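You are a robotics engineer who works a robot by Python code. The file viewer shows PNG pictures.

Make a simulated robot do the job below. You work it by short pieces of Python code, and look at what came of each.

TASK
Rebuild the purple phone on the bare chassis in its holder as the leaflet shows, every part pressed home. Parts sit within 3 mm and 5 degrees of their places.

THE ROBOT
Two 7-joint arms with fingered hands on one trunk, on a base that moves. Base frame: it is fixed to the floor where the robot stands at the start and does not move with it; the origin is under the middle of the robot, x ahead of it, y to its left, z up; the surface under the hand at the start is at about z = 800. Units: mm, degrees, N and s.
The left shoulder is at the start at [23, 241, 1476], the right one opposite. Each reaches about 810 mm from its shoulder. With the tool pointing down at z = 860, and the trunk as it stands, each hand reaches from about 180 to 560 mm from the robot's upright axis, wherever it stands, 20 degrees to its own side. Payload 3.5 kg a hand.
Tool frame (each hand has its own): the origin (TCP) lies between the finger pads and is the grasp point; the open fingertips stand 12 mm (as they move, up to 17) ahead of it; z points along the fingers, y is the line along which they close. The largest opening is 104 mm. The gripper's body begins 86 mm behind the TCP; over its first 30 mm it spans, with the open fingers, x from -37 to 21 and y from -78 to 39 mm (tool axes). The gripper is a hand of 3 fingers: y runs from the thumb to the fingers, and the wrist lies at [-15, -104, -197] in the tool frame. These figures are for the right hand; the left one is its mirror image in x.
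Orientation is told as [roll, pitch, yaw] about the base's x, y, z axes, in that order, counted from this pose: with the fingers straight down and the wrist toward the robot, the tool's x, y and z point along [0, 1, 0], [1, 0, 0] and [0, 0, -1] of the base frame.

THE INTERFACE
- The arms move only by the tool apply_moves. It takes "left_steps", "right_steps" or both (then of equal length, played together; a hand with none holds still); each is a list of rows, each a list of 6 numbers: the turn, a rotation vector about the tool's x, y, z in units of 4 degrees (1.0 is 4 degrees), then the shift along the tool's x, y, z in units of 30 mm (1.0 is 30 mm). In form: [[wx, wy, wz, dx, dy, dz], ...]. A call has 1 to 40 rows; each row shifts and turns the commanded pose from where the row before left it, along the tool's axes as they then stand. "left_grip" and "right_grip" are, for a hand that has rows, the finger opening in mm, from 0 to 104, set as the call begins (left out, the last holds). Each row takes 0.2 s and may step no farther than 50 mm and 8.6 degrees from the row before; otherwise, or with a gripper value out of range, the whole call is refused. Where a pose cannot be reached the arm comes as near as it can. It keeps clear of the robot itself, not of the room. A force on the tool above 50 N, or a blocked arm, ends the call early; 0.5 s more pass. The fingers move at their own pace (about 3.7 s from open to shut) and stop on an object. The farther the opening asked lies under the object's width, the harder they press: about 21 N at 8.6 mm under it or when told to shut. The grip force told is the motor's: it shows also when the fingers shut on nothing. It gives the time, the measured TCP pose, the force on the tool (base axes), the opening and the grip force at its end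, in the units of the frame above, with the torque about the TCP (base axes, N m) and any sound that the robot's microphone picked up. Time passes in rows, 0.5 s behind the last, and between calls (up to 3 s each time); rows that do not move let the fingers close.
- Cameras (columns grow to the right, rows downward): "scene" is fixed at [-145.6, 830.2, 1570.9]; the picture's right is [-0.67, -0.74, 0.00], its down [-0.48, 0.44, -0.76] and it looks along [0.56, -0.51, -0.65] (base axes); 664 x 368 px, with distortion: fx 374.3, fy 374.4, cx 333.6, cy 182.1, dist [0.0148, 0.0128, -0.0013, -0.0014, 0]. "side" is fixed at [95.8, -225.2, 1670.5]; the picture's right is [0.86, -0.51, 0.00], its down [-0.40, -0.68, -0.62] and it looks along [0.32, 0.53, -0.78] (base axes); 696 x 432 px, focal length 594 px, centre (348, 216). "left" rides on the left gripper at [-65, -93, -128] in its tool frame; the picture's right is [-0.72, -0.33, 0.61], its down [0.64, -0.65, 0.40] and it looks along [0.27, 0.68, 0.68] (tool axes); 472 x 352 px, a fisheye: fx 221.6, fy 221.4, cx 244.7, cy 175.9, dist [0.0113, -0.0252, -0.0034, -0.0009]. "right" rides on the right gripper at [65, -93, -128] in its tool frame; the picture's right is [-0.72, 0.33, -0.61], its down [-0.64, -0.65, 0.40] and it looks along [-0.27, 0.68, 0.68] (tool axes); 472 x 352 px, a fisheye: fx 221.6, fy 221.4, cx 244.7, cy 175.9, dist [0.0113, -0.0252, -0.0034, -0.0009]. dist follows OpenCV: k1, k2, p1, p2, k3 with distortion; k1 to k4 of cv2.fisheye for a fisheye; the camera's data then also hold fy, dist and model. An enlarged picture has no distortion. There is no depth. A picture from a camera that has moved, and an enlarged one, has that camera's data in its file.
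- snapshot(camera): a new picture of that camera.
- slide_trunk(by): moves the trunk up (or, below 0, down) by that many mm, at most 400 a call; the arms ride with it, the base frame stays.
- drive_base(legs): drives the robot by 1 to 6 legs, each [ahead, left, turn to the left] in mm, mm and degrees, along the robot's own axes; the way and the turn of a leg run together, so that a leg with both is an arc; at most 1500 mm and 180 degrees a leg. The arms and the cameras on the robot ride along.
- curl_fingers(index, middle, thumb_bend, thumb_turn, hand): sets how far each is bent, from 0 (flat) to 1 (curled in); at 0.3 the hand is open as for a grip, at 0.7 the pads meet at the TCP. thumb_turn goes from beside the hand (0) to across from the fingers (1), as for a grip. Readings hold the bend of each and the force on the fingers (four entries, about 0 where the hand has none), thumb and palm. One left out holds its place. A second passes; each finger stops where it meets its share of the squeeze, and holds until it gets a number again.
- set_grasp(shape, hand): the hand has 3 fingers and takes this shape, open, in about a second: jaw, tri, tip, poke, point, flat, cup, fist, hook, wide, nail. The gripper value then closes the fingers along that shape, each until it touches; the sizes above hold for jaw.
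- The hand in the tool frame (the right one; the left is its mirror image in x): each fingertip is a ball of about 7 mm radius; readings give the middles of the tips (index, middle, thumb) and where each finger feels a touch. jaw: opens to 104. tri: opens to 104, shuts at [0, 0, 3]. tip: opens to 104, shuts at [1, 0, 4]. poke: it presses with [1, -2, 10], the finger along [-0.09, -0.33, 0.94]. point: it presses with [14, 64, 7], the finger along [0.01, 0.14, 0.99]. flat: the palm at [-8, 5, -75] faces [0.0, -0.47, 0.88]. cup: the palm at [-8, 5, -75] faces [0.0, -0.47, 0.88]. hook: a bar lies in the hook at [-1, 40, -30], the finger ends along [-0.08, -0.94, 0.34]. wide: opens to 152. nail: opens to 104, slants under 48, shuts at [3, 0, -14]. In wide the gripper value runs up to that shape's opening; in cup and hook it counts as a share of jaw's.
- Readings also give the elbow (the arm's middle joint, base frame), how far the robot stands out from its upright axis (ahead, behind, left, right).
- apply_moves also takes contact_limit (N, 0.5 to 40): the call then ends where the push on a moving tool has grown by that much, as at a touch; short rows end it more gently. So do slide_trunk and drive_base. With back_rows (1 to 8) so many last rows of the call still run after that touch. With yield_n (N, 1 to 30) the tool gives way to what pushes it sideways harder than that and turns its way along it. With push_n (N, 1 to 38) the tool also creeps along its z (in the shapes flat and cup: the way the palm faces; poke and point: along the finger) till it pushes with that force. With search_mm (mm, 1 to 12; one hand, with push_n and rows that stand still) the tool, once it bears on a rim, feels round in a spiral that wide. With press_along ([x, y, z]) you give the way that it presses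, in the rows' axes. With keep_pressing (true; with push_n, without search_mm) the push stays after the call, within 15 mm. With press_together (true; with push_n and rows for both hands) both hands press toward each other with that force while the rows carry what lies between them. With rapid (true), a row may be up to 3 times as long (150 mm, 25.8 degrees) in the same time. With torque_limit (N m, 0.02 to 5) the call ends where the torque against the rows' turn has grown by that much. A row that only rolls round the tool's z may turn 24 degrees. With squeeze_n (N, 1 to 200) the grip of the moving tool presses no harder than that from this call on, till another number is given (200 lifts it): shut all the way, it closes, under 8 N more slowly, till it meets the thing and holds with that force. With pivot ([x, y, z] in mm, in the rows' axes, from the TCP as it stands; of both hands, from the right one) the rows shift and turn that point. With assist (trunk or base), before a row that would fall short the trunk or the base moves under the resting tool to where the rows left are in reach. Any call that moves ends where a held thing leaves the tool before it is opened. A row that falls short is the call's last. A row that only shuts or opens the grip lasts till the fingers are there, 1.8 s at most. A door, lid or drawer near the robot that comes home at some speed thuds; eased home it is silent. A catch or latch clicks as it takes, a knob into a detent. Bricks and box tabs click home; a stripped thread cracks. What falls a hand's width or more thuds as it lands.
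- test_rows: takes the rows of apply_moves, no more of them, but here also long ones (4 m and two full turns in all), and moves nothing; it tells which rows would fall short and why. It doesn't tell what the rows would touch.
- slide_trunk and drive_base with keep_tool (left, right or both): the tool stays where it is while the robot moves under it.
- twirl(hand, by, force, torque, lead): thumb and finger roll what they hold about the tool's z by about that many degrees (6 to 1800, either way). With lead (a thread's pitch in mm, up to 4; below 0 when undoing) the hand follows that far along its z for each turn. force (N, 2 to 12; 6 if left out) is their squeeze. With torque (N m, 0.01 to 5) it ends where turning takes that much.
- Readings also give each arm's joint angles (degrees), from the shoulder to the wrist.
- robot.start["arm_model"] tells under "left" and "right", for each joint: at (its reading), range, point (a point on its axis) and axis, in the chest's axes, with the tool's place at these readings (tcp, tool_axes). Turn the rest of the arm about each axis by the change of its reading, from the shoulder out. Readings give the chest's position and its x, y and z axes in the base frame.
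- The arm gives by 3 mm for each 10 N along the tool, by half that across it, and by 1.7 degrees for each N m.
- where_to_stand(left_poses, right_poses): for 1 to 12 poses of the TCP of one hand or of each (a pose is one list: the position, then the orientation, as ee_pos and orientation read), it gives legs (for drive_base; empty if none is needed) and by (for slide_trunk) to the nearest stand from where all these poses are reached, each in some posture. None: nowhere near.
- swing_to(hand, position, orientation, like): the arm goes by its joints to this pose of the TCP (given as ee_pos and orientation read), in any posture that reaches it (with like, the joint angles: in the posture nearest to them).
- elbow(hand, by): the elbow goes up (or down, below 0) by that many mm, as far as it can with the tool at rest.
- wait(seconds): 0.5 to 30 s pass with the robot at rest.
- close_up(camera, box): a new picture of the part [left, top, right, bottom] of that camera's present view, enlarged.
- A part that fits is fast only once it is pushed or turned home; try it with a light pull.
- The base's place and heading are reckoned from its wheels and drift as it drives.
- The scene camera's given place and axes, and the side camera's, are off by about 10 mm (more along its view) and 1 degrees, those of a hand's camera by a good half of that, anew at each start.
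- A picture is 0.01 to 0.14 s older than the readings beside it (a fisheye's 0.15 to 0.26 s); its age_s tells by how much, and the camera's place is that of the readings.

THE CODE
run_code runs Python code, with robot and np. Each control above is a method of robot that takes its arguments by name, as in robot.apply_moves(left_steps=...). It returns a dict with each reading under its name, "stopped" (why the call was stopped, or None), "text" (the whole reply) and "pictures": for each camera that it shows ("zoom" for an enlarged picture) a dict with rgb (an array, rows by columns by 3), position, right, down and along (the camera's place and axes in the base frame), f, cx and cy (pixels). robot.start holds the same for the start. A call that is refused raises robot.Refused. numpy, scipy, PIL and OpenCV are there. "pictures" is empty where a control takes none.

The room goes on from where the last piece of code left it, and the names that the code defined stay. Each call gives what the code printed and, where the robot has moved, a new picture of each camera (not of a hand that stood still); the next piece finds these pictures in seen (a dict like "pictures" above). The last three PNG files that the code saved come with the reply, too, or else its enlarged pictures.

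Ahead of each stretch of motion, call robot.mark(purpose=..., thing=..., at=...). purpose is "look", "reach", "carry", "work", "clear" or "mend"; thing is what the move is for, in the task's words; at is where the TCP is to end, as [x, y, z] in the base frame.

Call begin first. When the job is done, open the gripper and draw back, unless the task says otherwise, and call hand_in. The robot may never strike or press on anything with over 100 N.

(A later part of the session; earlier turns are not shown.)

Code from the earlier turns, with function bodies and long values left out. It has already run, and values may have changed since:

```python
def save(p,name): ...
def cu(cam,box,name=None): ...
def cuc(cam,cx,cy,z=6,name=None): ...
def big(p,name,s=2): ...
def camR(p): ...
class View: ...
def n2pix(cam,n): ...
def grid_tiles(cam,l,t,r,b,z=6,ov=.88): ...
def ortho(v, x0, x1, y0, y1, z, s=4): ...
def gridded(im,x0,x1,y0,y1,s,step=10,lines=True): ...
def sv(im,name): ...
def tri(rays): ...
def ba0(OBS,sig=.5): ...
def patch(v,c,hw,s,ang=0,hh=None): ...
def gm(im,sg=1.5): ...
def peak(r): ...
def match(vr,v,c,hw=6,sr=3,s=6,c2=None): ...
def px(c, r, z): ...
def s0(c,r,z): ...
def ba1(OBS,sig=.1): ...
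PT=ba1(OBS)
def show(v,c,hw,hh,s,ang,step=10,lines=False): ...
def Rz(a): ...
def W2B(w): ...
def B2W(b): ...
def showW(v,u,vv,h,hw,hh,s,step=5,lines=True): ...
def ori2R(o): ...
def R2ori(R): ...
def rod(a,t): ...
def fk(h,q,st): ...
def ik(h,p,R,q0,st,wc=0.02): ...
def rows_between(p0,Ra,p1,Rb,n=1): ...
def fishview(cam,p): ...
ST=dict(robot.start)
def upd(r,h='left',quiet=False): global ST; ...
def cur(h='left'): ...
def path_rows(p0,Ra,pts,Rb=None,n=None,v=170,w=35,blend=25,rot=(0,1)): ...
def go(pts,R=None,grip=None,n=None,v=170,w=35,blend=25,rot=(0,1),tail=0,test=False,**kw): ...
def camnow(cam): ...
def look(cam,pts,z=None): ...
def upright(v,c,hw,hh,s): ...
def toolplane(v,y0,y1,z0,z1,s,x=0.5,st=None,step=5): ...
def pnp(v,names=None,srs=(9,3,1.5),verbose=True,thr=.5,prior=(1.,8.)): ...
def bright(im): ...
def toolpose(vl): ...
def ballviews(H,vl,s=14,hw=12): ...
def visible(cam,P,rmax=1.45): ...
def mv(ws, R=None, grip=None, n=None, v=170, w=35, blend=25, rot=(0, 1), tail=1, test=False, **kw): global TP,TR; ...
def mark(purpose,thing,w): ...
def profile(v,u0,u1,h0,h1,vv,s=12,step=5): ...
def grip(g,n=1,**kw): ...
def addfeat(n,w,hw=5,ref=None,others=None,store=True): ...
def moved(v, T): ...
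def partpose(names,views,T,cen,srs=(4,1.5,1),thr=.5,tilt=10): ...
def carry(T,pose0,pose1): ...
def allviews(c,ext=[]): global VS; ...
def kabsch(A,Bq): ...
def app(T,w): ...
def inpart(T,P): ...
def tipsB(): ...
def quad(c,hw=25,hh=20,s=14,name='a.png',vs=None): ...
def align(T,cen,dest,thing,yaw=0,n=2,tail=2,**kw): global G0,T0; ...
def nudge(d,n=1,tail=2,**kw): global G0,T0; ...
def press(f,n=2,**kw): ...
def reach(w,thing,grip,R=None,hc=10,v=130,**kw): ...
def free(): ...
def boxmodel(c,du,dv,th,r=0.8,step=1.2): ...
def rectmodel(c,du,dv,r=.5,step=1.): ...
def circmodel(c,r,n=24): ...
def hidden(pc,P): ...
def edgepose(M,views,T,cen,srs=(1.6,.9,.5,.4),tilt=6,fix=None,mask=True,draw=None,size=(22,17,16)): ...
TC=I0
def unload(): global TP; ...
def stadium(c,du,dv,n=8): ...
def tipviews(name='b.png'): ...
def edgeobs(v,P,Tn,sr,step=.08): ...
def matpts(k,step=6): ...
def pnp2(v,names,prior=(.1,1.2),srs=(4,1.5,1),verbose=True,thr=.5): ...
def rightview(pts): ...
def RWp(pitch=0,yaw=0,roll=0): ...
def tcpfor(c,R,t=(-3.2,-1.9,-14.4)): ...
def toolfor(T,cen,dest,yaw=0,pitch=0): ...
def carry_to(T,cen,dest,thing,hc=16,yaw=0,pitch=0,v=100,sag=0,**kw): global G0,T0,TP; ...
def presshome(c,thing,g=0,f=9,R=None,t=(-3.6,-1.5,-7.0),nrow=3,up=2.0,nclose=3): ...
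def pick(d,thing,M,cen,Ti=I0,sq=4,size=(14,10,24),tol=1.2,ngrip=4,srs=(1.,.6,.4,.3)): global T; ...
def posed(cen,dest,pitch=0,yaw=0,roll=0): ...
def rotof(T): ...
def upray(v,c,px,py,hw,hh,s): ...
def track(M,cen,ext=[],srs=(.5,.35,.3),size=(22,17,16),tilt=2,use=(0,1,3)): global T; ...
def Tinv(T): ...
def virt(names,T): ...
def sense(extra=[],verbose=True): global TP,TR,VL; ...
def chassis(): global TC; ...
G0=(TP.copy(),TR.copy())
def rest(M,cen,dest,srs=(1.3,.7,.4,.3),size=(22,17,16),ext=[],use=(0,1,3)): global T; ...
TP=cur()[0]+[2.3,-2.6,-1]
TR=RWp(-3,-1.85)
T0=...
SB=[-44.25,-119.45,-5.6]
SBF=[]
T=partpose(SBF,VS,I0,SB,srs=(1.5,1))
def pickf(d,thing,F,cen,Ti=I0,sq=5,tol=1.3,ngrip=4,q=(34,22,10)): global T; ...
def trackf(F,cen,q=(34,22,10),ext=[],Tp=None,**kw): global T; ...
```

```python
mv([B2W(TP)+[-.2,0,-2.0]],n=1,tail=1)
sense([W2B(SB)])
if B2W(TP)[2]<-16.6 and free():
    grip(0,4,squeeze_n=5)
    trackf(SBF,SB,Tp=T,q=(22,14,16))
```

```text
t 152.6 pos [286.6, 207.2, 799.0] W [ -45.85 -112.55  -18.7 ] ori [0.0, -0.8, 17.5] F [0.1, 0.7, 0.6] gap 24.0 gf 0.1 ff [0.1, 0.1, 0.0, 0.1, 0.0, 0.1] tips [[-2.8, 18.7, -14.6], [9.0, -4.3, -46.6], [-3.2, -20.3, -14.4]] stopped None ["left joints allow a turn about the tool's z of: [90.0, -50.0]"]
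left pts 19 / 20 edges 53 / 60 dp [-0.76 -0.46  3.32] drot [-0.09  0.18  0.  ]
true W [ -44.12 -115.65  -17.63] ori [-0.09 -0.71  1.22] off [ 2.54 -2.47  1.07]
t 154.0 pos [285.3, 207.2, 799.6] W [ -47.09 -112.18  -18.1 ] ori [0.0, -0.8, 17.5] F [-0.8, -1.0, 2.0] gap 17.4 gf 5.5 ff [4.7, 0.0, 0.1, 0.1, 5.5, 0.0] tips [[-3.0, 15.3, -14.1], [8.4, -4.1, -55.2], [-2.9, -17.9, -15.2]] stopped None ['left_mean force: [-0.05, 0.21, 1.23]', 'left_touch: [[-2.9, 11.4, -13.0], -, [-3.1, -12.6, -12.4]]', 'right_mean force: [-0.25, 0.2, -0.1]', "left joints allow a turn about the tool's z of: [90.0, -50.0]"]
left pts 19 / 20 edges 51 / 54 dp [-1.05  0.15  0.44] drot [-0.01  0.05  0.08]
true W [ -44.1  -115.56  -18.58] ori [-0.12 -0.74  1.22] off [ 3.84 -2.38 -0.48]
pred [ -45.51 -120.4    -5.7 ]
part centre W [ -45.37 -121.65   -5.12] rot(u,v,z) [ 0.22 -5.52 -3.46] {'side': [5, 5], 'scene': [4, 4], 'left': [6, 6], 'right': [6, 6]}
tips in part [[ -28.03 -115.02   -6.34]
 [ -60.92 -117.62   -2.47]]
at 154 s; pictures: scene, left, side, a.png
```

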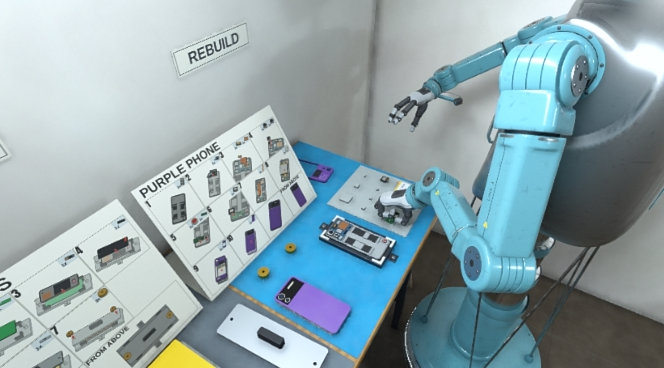

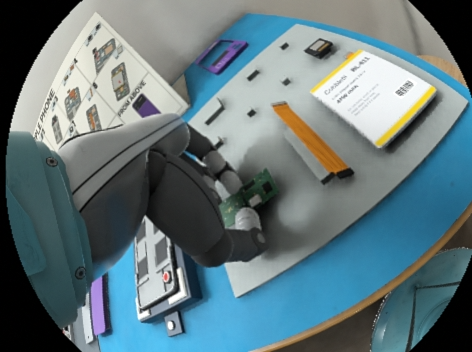

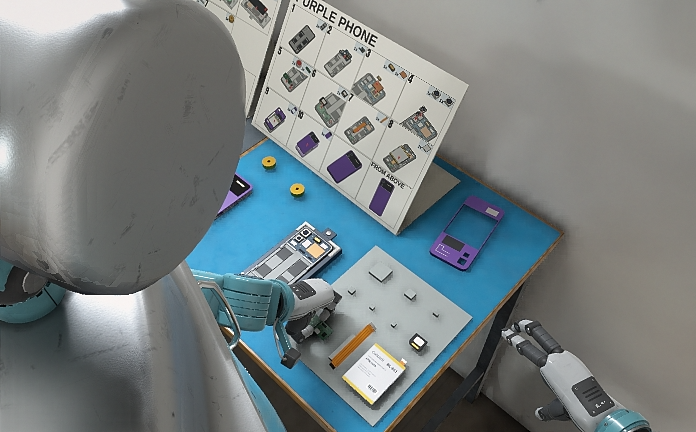

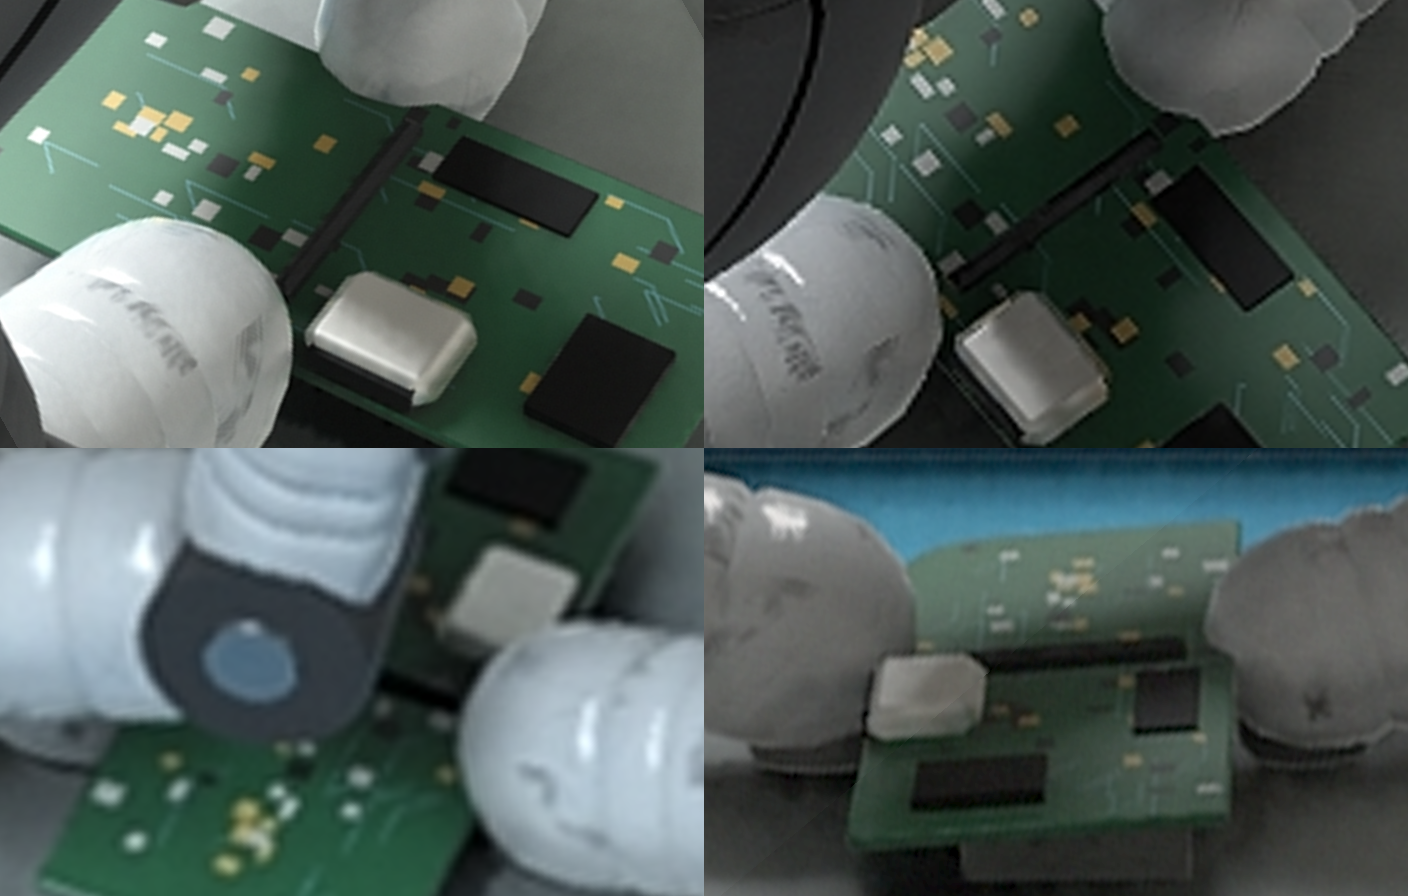

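```python
mark('mend','sub-board',B2W(TP)+[0,-.6,1.4])
rows=[[0.]*6]*2+path_rows(TP,TR,[W2B(B2W(TP)+[0,-.6,1.4])],n=1)+[[0.]*6]*2
upd(robot.apply_moves(left_steps=rows,left_grip=24))
trackf(SBF,SB,Tp=posed(SB,[-45.4,-121.6,-5.6],yaw=-3.4),q=(22,14,16))
```

```text
t 155.8 pos [286.5, 206.5, 802.0] W [ -46.14 -113.19  -15.7 ] ori [0.0, -0.8, 17.6] F [0.2, -0.4, -0.1] gap 24.9 gf 0.1 ff [0.0, 0.0, 0.0, 0.0, 0.0, 0.1] tips [[-2.3, 20.3, -14.5], [9.7, -5.2, -46.8], [-3.5, -20.1, -15.4]] stopped None ['left_mean force: [-0.07, -0.38, 0.21]', 'right_mean force: [-0.34, 0.25, -0.01]', "left joints allow a turn about the tool's z of: [90.0, -50.0]"]
left pts 20 / 21 edges 57 / 58 dp [ 0.32 -0.94  0.42] drot [-0.14  0.01 -0.01]
true W [ -43.53 -116.59  -18.22] ori [-0.13 -0.73  1.23] off [ 3.48 -2.51 -2.51]
pred [ -45.4 -121.6   -5.6]
part centre W [ -45.12 -121.67   -5.65] rot(u,v,z) [-0.07 -0.01 -3.44] {'side': [5, 5], 'scene': [5, 5], 'left': [6, 6], 'right': [6, 6]}
tips in part [[ -22.73 -114.92   -3.4 ]
 [ -62.91 -119.4    -3.01]]
at 156 s; pictures: scene, left, side, a.png
```

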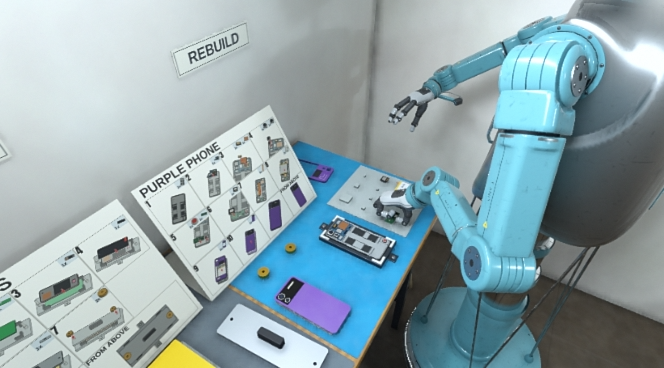

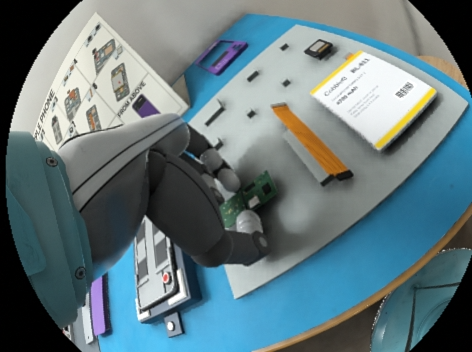

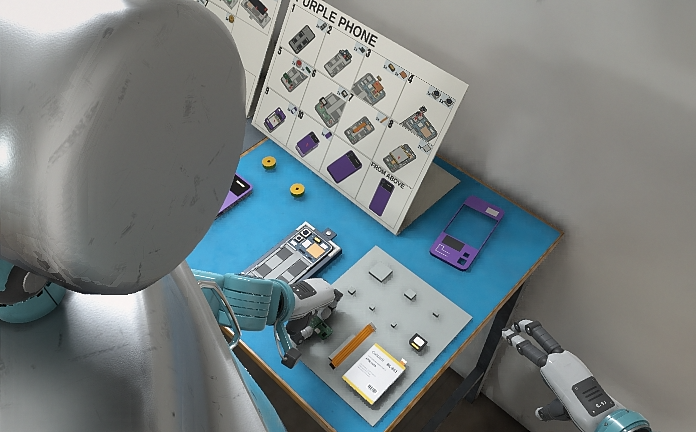

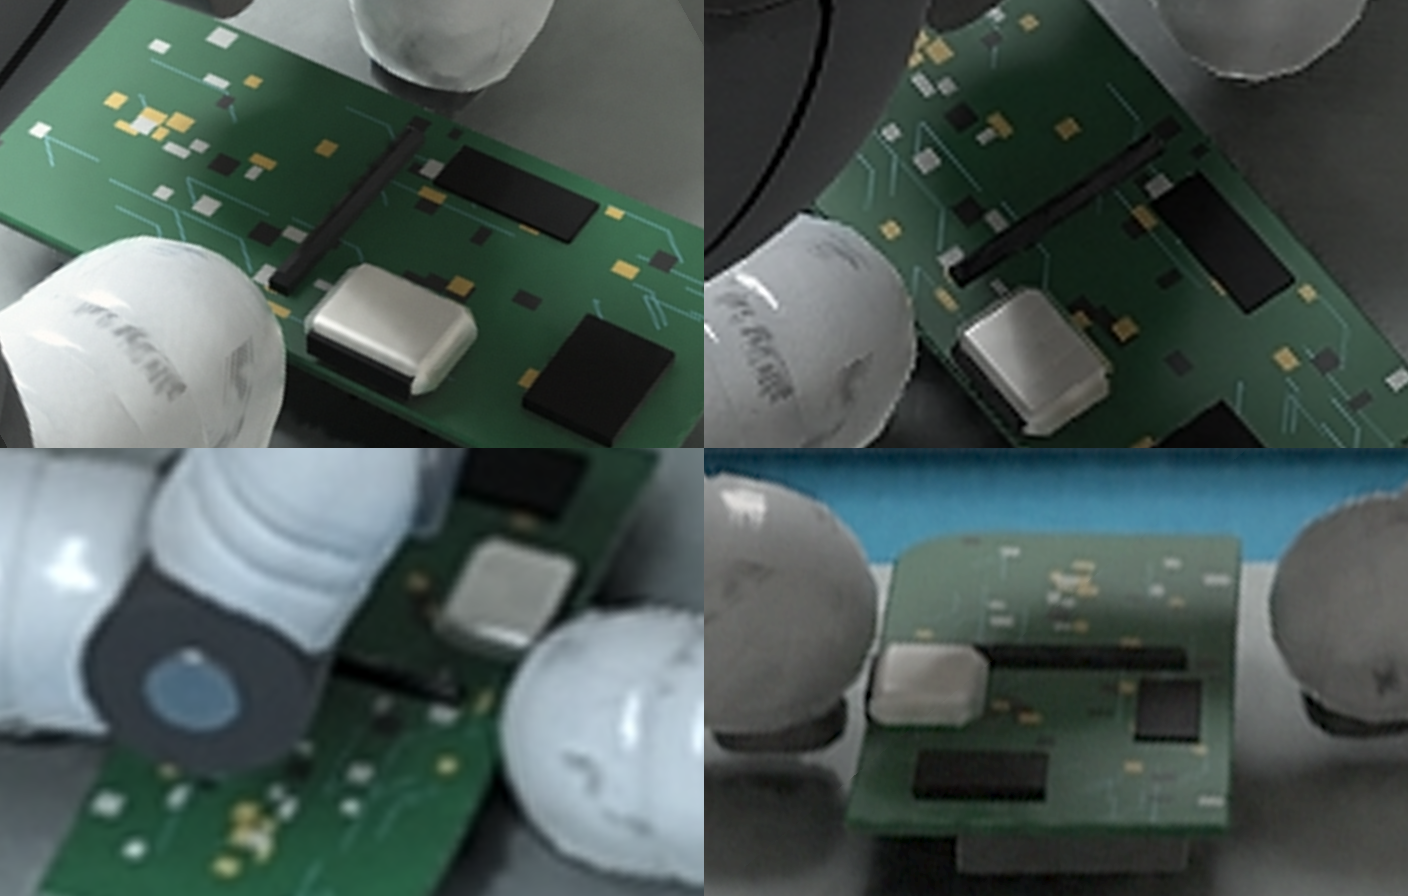

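```python
upd(robot.wait(seconds=.5))
trackf(SBF,SB,Tp=T,q=(22,14,16))
```

```text
t 156.3 pos [286.4, 206.6, 801.8] W [ -46.21 -113.07  -15.9 ] ori [0.0, -0.8, 17.5] F [1.0, 0.6, -0.7] gap 24.9 gf 0.0 ff [0.1, 0.1, 0.0, 0.0, 0.1, 0.1] tips [[-2.3, 20.3, -14.5], [9.7, -5.2, -46.8], [-3.5, -20.1, -15.4]] stopped None ['left_mean force: [0.09, -0.31, 0.11]', 'right_mean force: [-0.28, 0.33, 0.21]']
left pts 20 / 21 edges 58 / 63 dp [ 0.07 -0.53  0.78] drot [-0.14  0.02  0.01]
true W [ -43.81 -116.02  -18.07] ori [-0.1  -0.71  1.23] off [ 3.15 -2.14 -2.17]
pred [ -45.12 -121.67   -5.65]
part centre W [ -45.12 -121.66   -5.66] rot(u,v,z) [-0.07  0.   -3.44] {'side': [5, 5], 'scene': [5, 5], 'left': [6, 6], 'right': [6, 6]}
tips in part [[ -23.04 -114.38   -3.25]
 [ -63.22 -118.86   -2.86]]
at 156 s; pictures: scene, side, a.png
```

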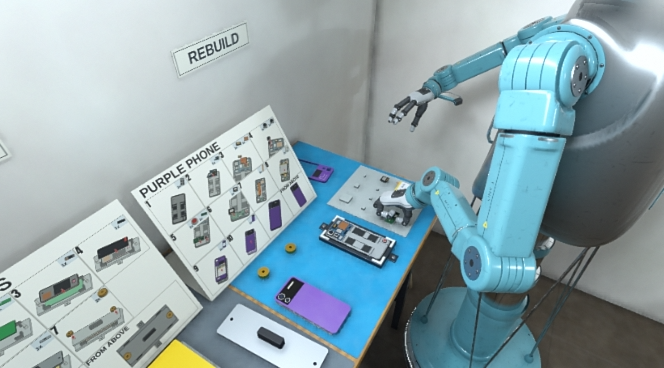

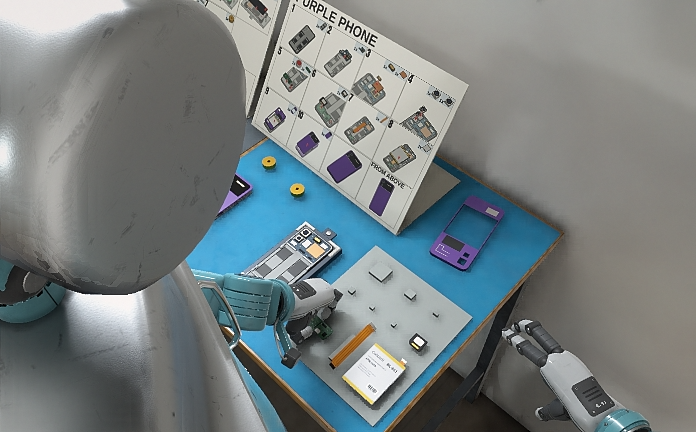

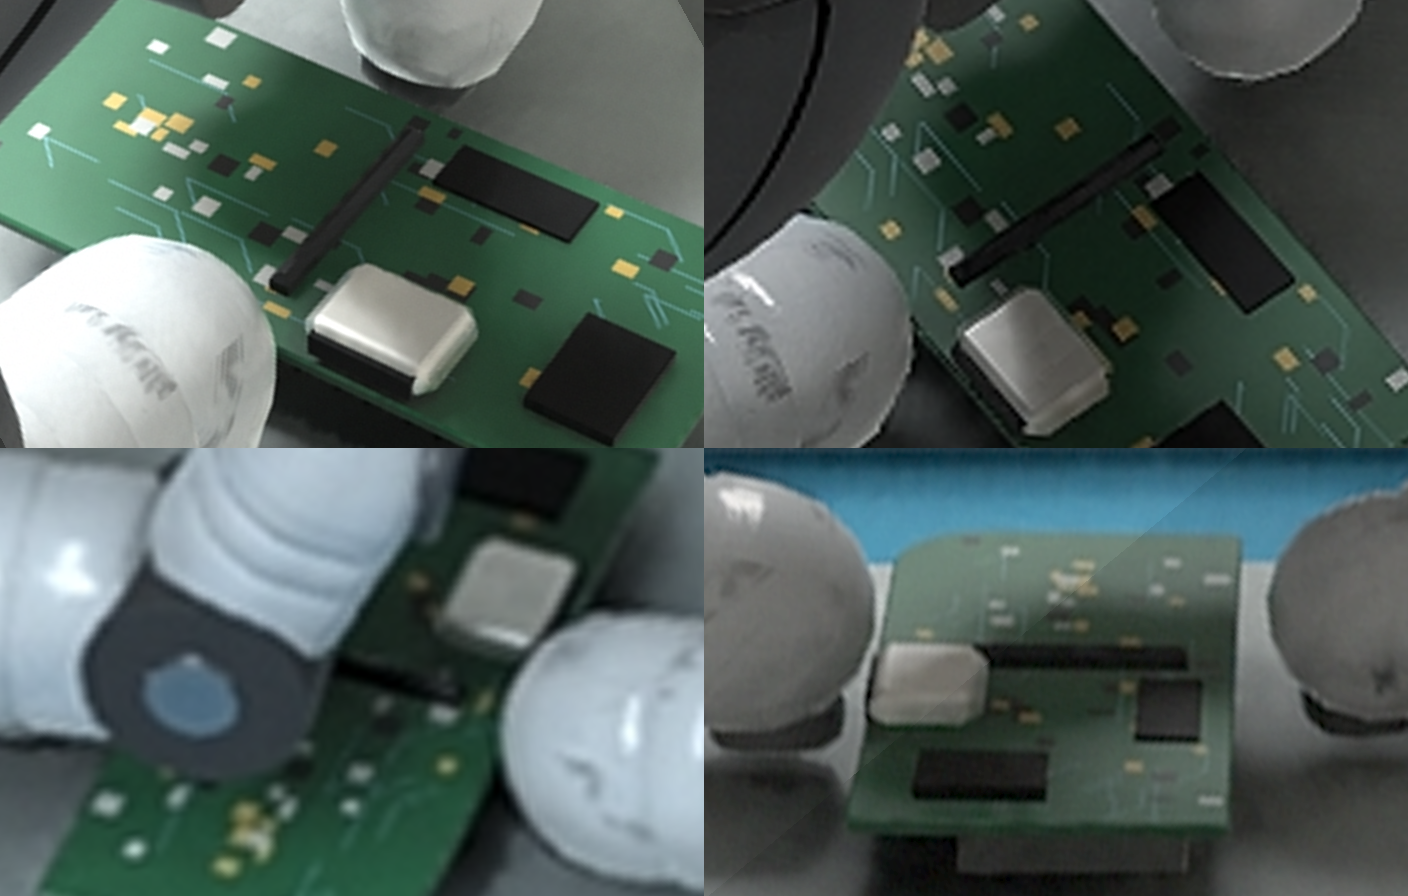

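```python
mv([B2W(TP)+[-.3,-.8,1.15]],n=1,tail=2)
sense([W2B(SB)])
if -17.65<B2W(TP)[2]<-16.3 and free():
    grip(0,4,squeeze_n=5)
    trackf(SBF,SB,Tp=T,q=(22,14,16))
```

```text
t 157.1 pos [286.8, 206.2, 801.4] W [ -45.94 -113.57  -16.3 ] ori [0.0, -0.8, 17.6] F [-1.0, -0.8, 0.2] gap 24.9 gf 0.0 ff [0.0, 0.0, 0.1, 0.0, 0.0, 0.0] tips [[-2.3, 20.3, -14.5], [9.7, -5.2, -46.8], [-3.5, -20.1, -15.4]] stopped None ['left_mean force: [0.0, 0.08, -0.4]', 'right_mean force: [-0.16, -0.28, 0.01]', "left joints allow a turn about the tool's z of: [90.0, -50.0]"]
left pts 20 / 21 edges 55 / 60 dp [-0.76 -0.96  0.66] drot [-0.19  0.06 -0.03]
true W [ -44.7  -116.75  -16.41] ori [-0.1  -0.7   1.22] off [ 2.1  -2.69 -0.11]
t 158.7 pos [286.4, 205.1, 801.3] W [ -46.64 -114.51  -16.4 ] ori [0.0, -0.8, 17.5] F [-0.2, -0.9, 2.6] gap 17.8 gf 5.8 ff [4.7, 0.0, 0.0, 0.1, 5.3, 0.0] tips [[-3.3, 16.2, -14.3], [8.8, -3.8, -56.1], [-2.4, -16.9, -15.9]] stopped None ['left_mean force: [0.08, -0.01, 1.11]', 'left_touch: [[-2.7, 11.5, -9.4], -, [-3.5, -11.3, -9.7]]', 'right_mean force: [0.01, 0.22, -0.1]', "left joints allow a turn about the tool's z of: [90.0, -50.0]"]
left pts 20 / 21 edges 58 / 61 dp [-0.65 -1.24 -0.24] drot [-0.02  0.06 -0.03]
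true W [ -44.52 -117.21  -15.97] ori [-0.12 -0.73  1.22] off [ 2.81 -1.99  0.43]
pred [ -45.12 -121.66   -5.66]
part centre W [ -45.08 -121.67   -5.71] rot(u,v,z) [-0.02 -0.04 -2.09] {'side': [5, 5], 'scene': [5, 5], 'left': [5, 5], 'right': [6, 6]}
tips in part [[ -27.68 -117.32   -1.36]
 [ -60.79 -118.33   -0.16]]
at 159 s; pictures: scene, left, side, a.png
```

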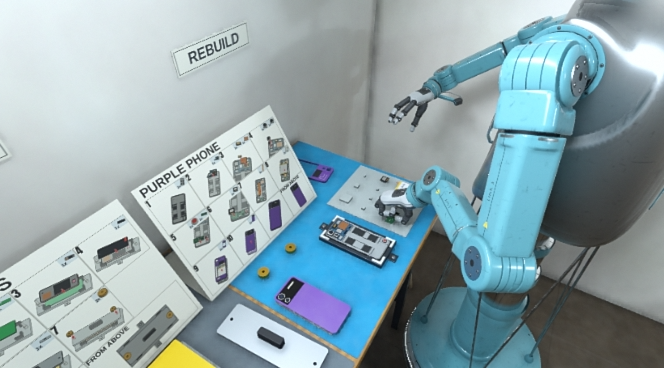

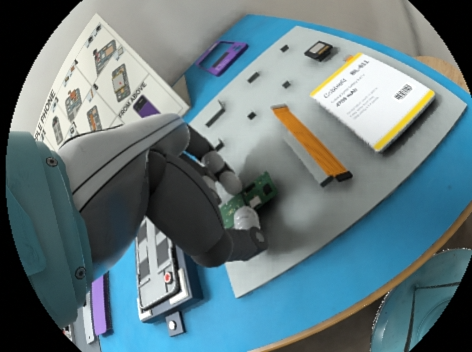

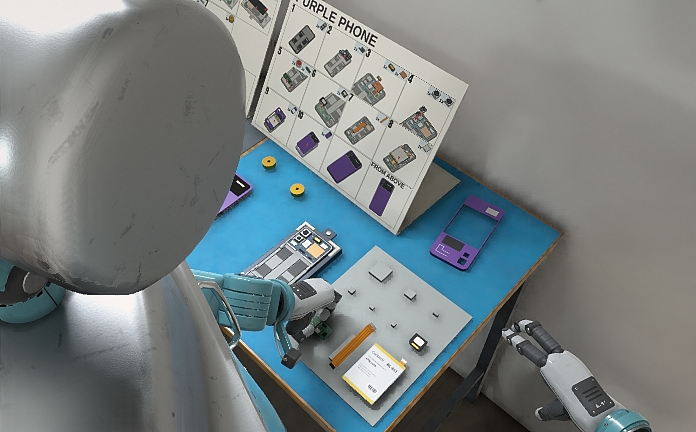

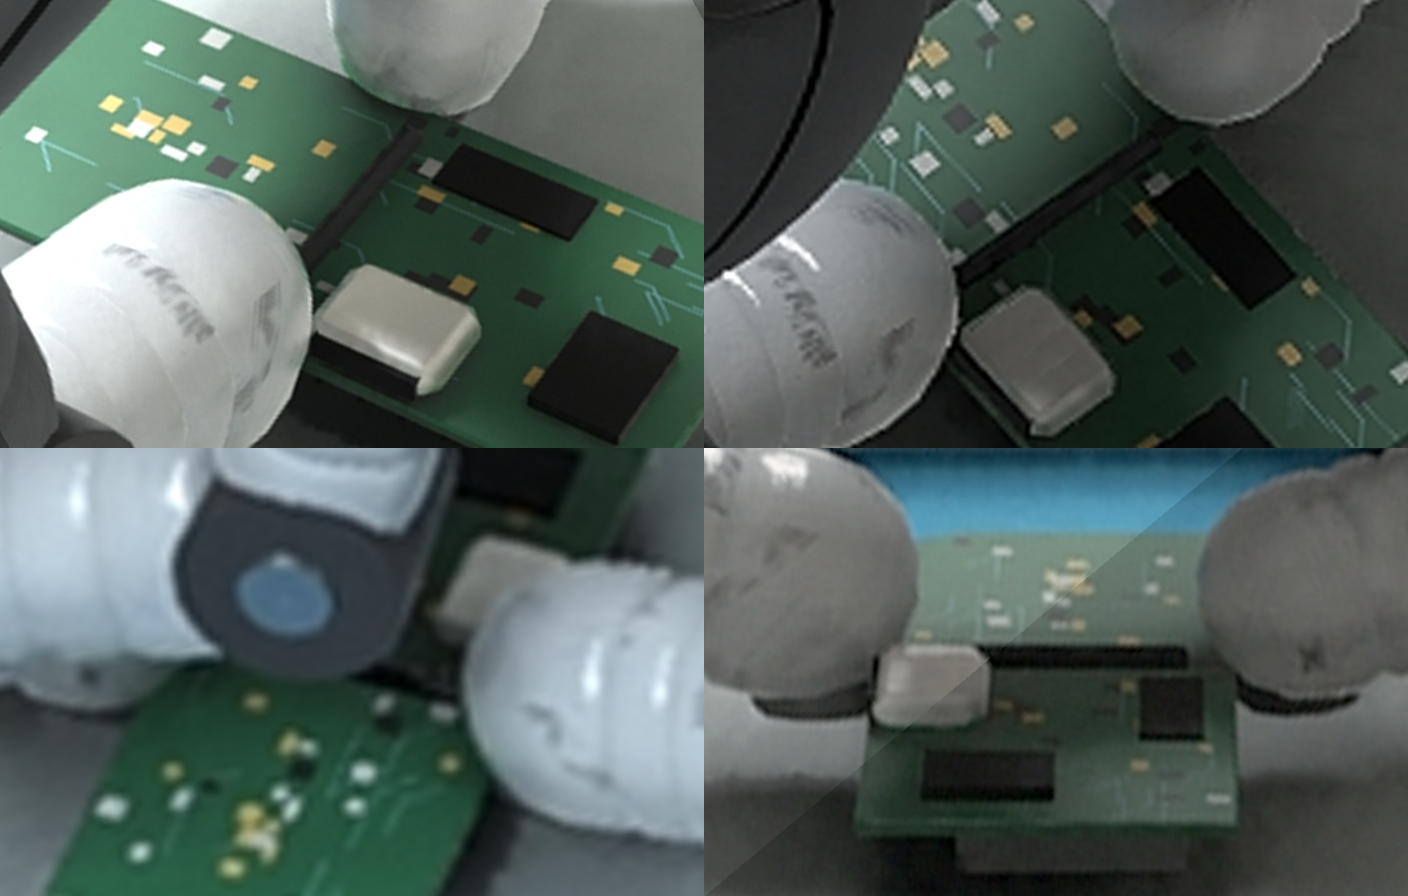

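```python
mark('carry','sub-board',B2W(TP)+[0,0,6])
nudge([0,0,6],n=2,tail=2)
c=trackf(SBF,SB,q=(22,14,16)); print('in tool',TR.T@(W2B(c)-TP))
```

```text
t 159.6 pos [286.2, 205.9, 806.4] W [ -46.6  -113.68  -11.3 ] ori [0.0, -0.8, 17.5] F [-0.1, -0.3, 0.2] gap 17.4 gf 5.1 ff [5.8, 0.0, 0.1, 0.0, 5.2, 0.0] tips [[-3.3, 16.2, -14.3], [8.8, -3.8, -56.1], [-2.6, -15.5, -15.0]] stopped None ['left_mean force: [-0.16, -0.2, 0.12]', 'left_touch: [[-0.2, 11.3, -9.4], -, [-4.7, -11.5, -9.2]]', 'right_mean force: [-0.59, 0.06, 0.2]', "left joints allow a turn about the tool's z of: [90.0, -50.0]"]
left pts 20 / 21 edges 60 / 62 dp [-1.13 -0.74  0.51] drot [-0.15  0.09 -0.03]
true W [ -44.87 -117.07  -11.59] ori [-0.08 -0.73  1.2 ] off [ 2.63 -2.75 -0.28]
pred [ -45.42 -121.53   -1.33]
part centre W [ -45.41 -121.43   -1.62] rot(u,v,z) [-0.8  -0.75 -2.04] {'side': [0, 5], 'scene': [3, 5], 'left': [5, 5], 'right': [6, 6]}
tips in part [[ -27.63 -117.5    -1.25]
 [ -59.31 -118.6    -0.55]]
in tool [-4.36 -0.51 -9.97]
at 160 s; pictures: scene, left, side, a.png
```

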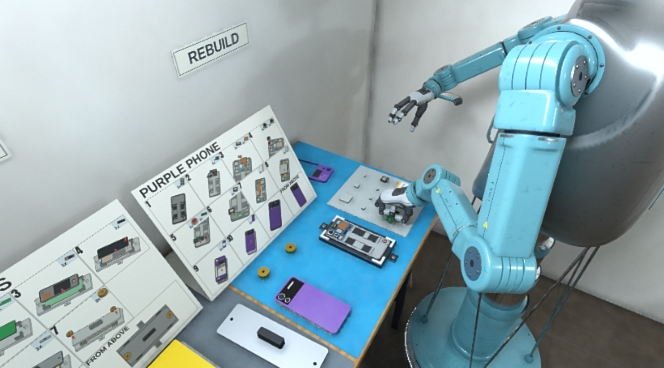

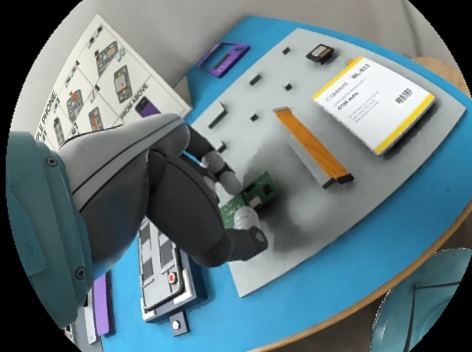

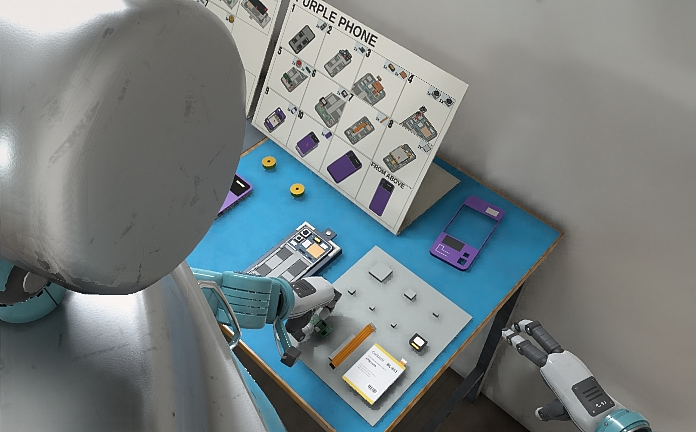

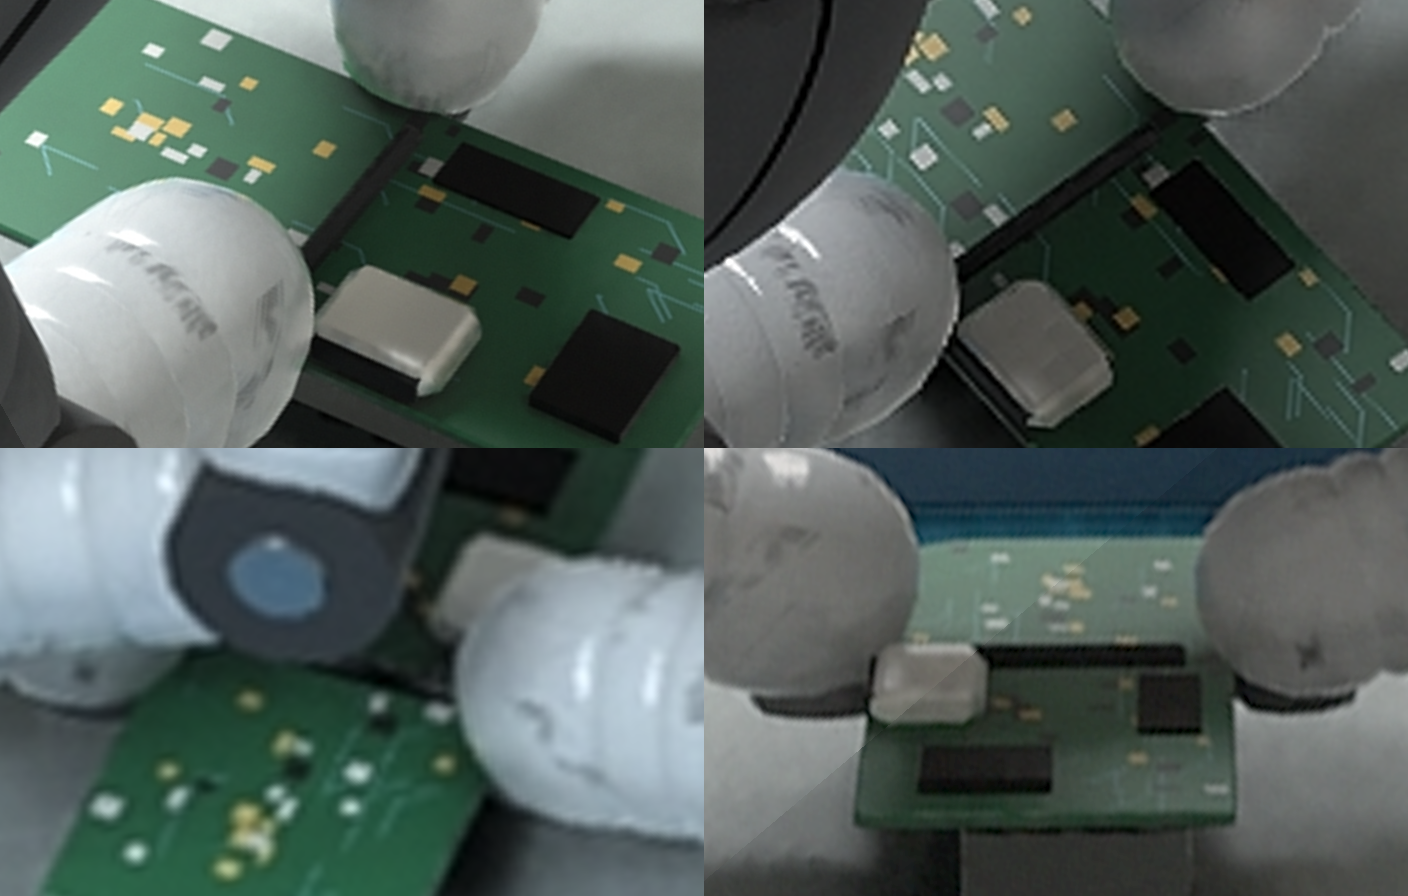

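```python
SBS=[-65.65,7.3,1.7]
seat=app(TC,SBS)
carry_to(T,SB,seat+[0,0,7],'sub-board',hc=12,v=100)
if ST['stopped'] is None:
    chassis(); seat=app(TC,SBS)
    c=trackf(SBF,SB,q=(36,24,10)); print('in tool',TR.T@(W2B(c)-TP)); print(seat,c-seat)
```

```text
t 162.3 pos [230.4, 324.4, 818.6] W [-66.17  15.83   0.9 ] ori [0.8, -0.3, 19.5] F [0.1, -1.2, -0.4] gap 17.4 gf 4.4 ff [5.9, 0.1, 0.0, 0.1, 5.2, 0.0] tips [[-3.3, 16.2, -14.3], [8.8, -3.8, -56.1], [-2.6, -15.5, -15.0]] stopped None ['left_mean force: [0.1, 0.43, -0.13]', 'left_touch: [[-0.5, 11.1, -9.3], -, [-5.0, -12.1, -9.2]]', 'right_mean force: [-0.06, 0.21, 0.32]', "left joints allow a turn about the tool's z of: [60.0, -90.0]"]
part centre W [ 0.34 -0.24 -0.21] rot(u,v,z) [ 0.01  0.   -0.04] {'side': [13, 13], 'scene': [8, 8], 'left': [0, 0], 'right': [12, 12]}
left pts 17 / 17 edges 35 / 42 dp [-0.3  -2.17  0.32] drot [ 0.03  0.08 -0.03]
true W [-62.87  12.08  -0.86] ori [ 0.71 -0.22  3.05] off [ 4.23 -2.65 -1.76]
pred [-63.18   7.57   9.05]
part centre W [-63.37   7.44   9.16] rot(u,v,z) [-0.15 -0.82 -0.16] {'side': [7, 7], 'scene': [5, 5], 'left': [5, 5], 'right': [1, 1]}
tips in part [[ -27.39 -117.38   -1.54]
 [ -59.07 -118.47   -0.5 ]]
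in tool [ -4.49  -0.71 -10.08]
[-65.3    7.11   1.49] [1.93 0.32 7.67]
at 162 s; pictures: scene, left, side, a.png
```

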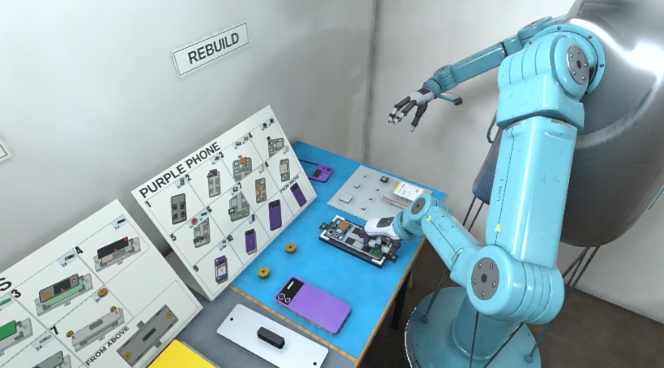

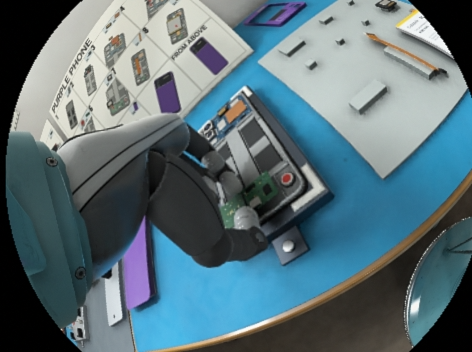

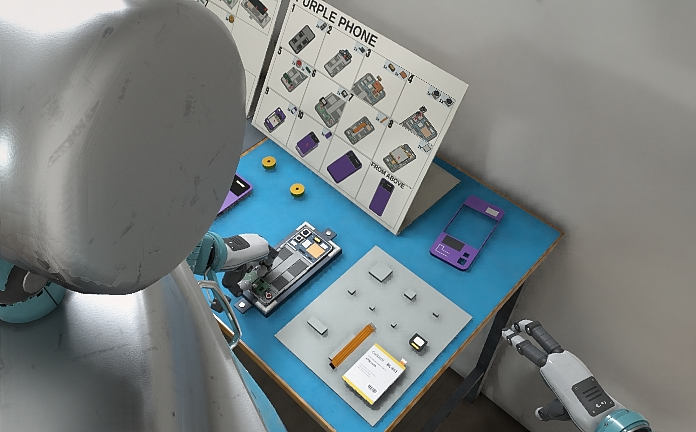

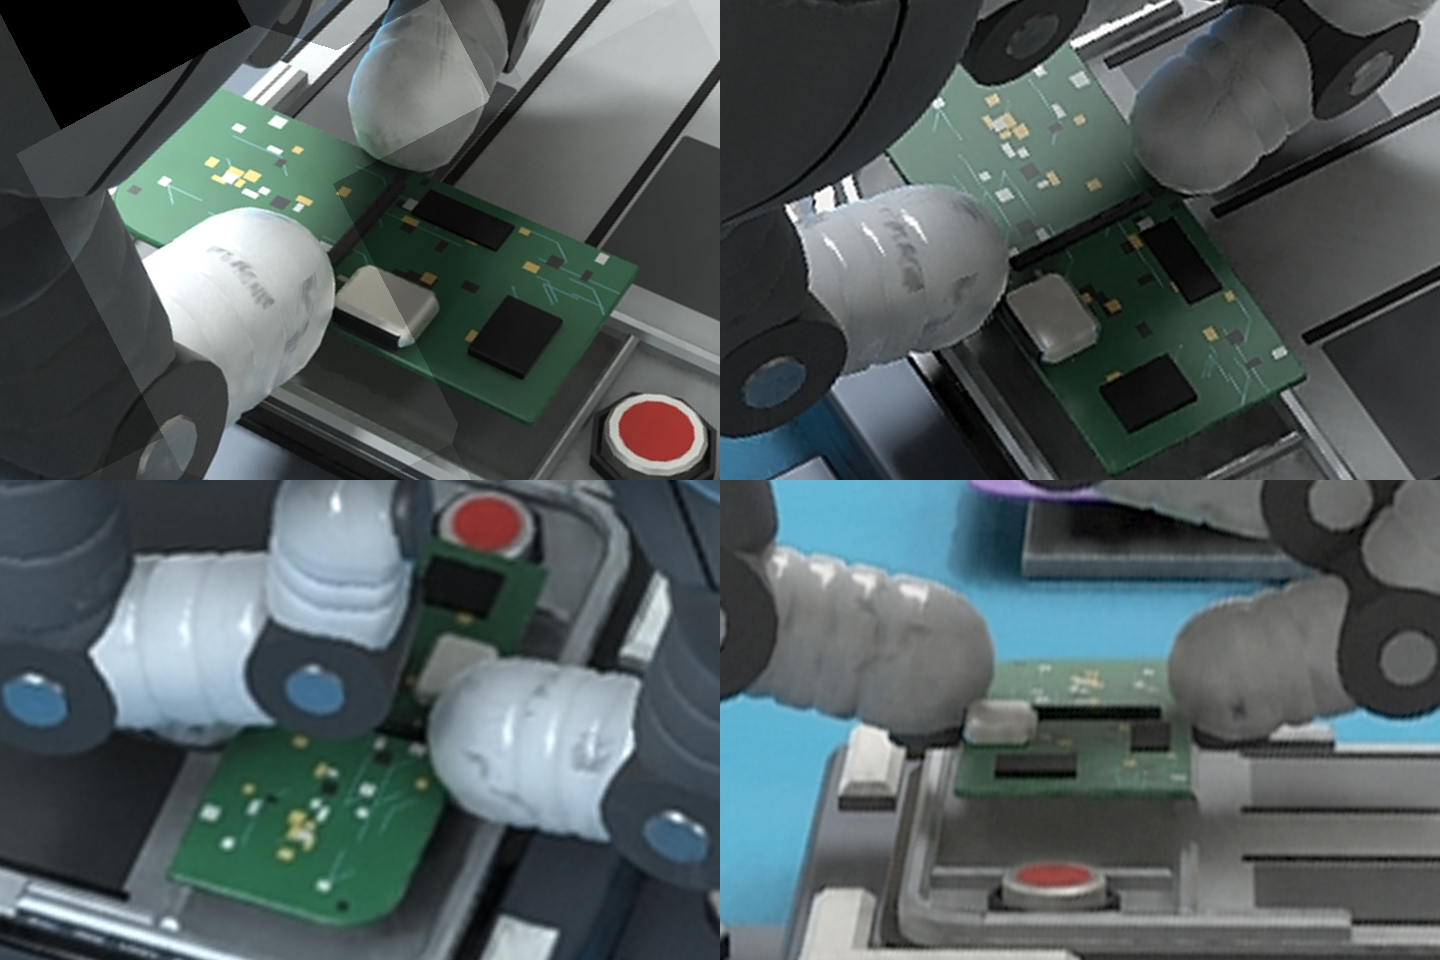

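```python
d=np.array([-1.1,-.4,-3.9]); mark('carry','sub-board',B2W(TP)+d)
nudge(d,n=2)
chassis(); seat=app(TC,SBS)
c=trackf(SBF,SB,q=(36,24,10)); print(seat,c-seat)
```

```text
t 163.2 pos [229.0, 323.5, 814.4] W [-67.77  15.36  -3.3 ] ori [0.8, -0.4, 19.5] F [0.5, 0.0, 0.1] gap 17.4 gf 4.6 ff [5.8, 0.1, 0.0, 0.0, 5.2, 0.0] tips [[-3.3, 16.2, -14.3], [8.8, -3.8, -56.1], [-2.6, -15.5, -15.0]] stopped None ['left_mean force: [-0.3, 0.24, 0.08]', 'left_touch: [[-1.1, 11.0, -9.2], -, [-5.0, -11.9, -8.8]]', 'right_mean force: [-0.3, 0.61, 0.14]', "left joints allow a turn about the tool's z of: [60.0, -90.0]"]
part centre W [ 0.32 -0.23 -0.2 ] rot(u,v,z) [ 0.01 -0.   -0.05] {'side': [14, 14], 'scene': [8, 8], 'left': [0, 0], 'right': [12, 12]}
left pts 15 / 18 edges 36 / 41 dp [ 0.05 -1.04  0.23] drot [-0.03  0.08 -0.06]
true W [-64.41  12.1   -3.59] ori [ 0.71 -0.25  3.  ] off [ 4.15 -2.17 -0.29]
pred [-64.92   7.45   6.43]
part centre W [-64.83   7.54   6.13] rot(u,v,z) [-0.19 -0.7  -0.17] {'side': [7, 7], 'scene': [5, 5], 'left': [2, 5], 'right': [5, 5]}
tips in part [[ -27.49 -117.48   -1.19]
 [ -59.17 -118.55   -0.24]]
[-65.32   7.13   1.51] [0.49 0.41 4.62]
at 163 s; pictures: scene, left, side, a.png
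```

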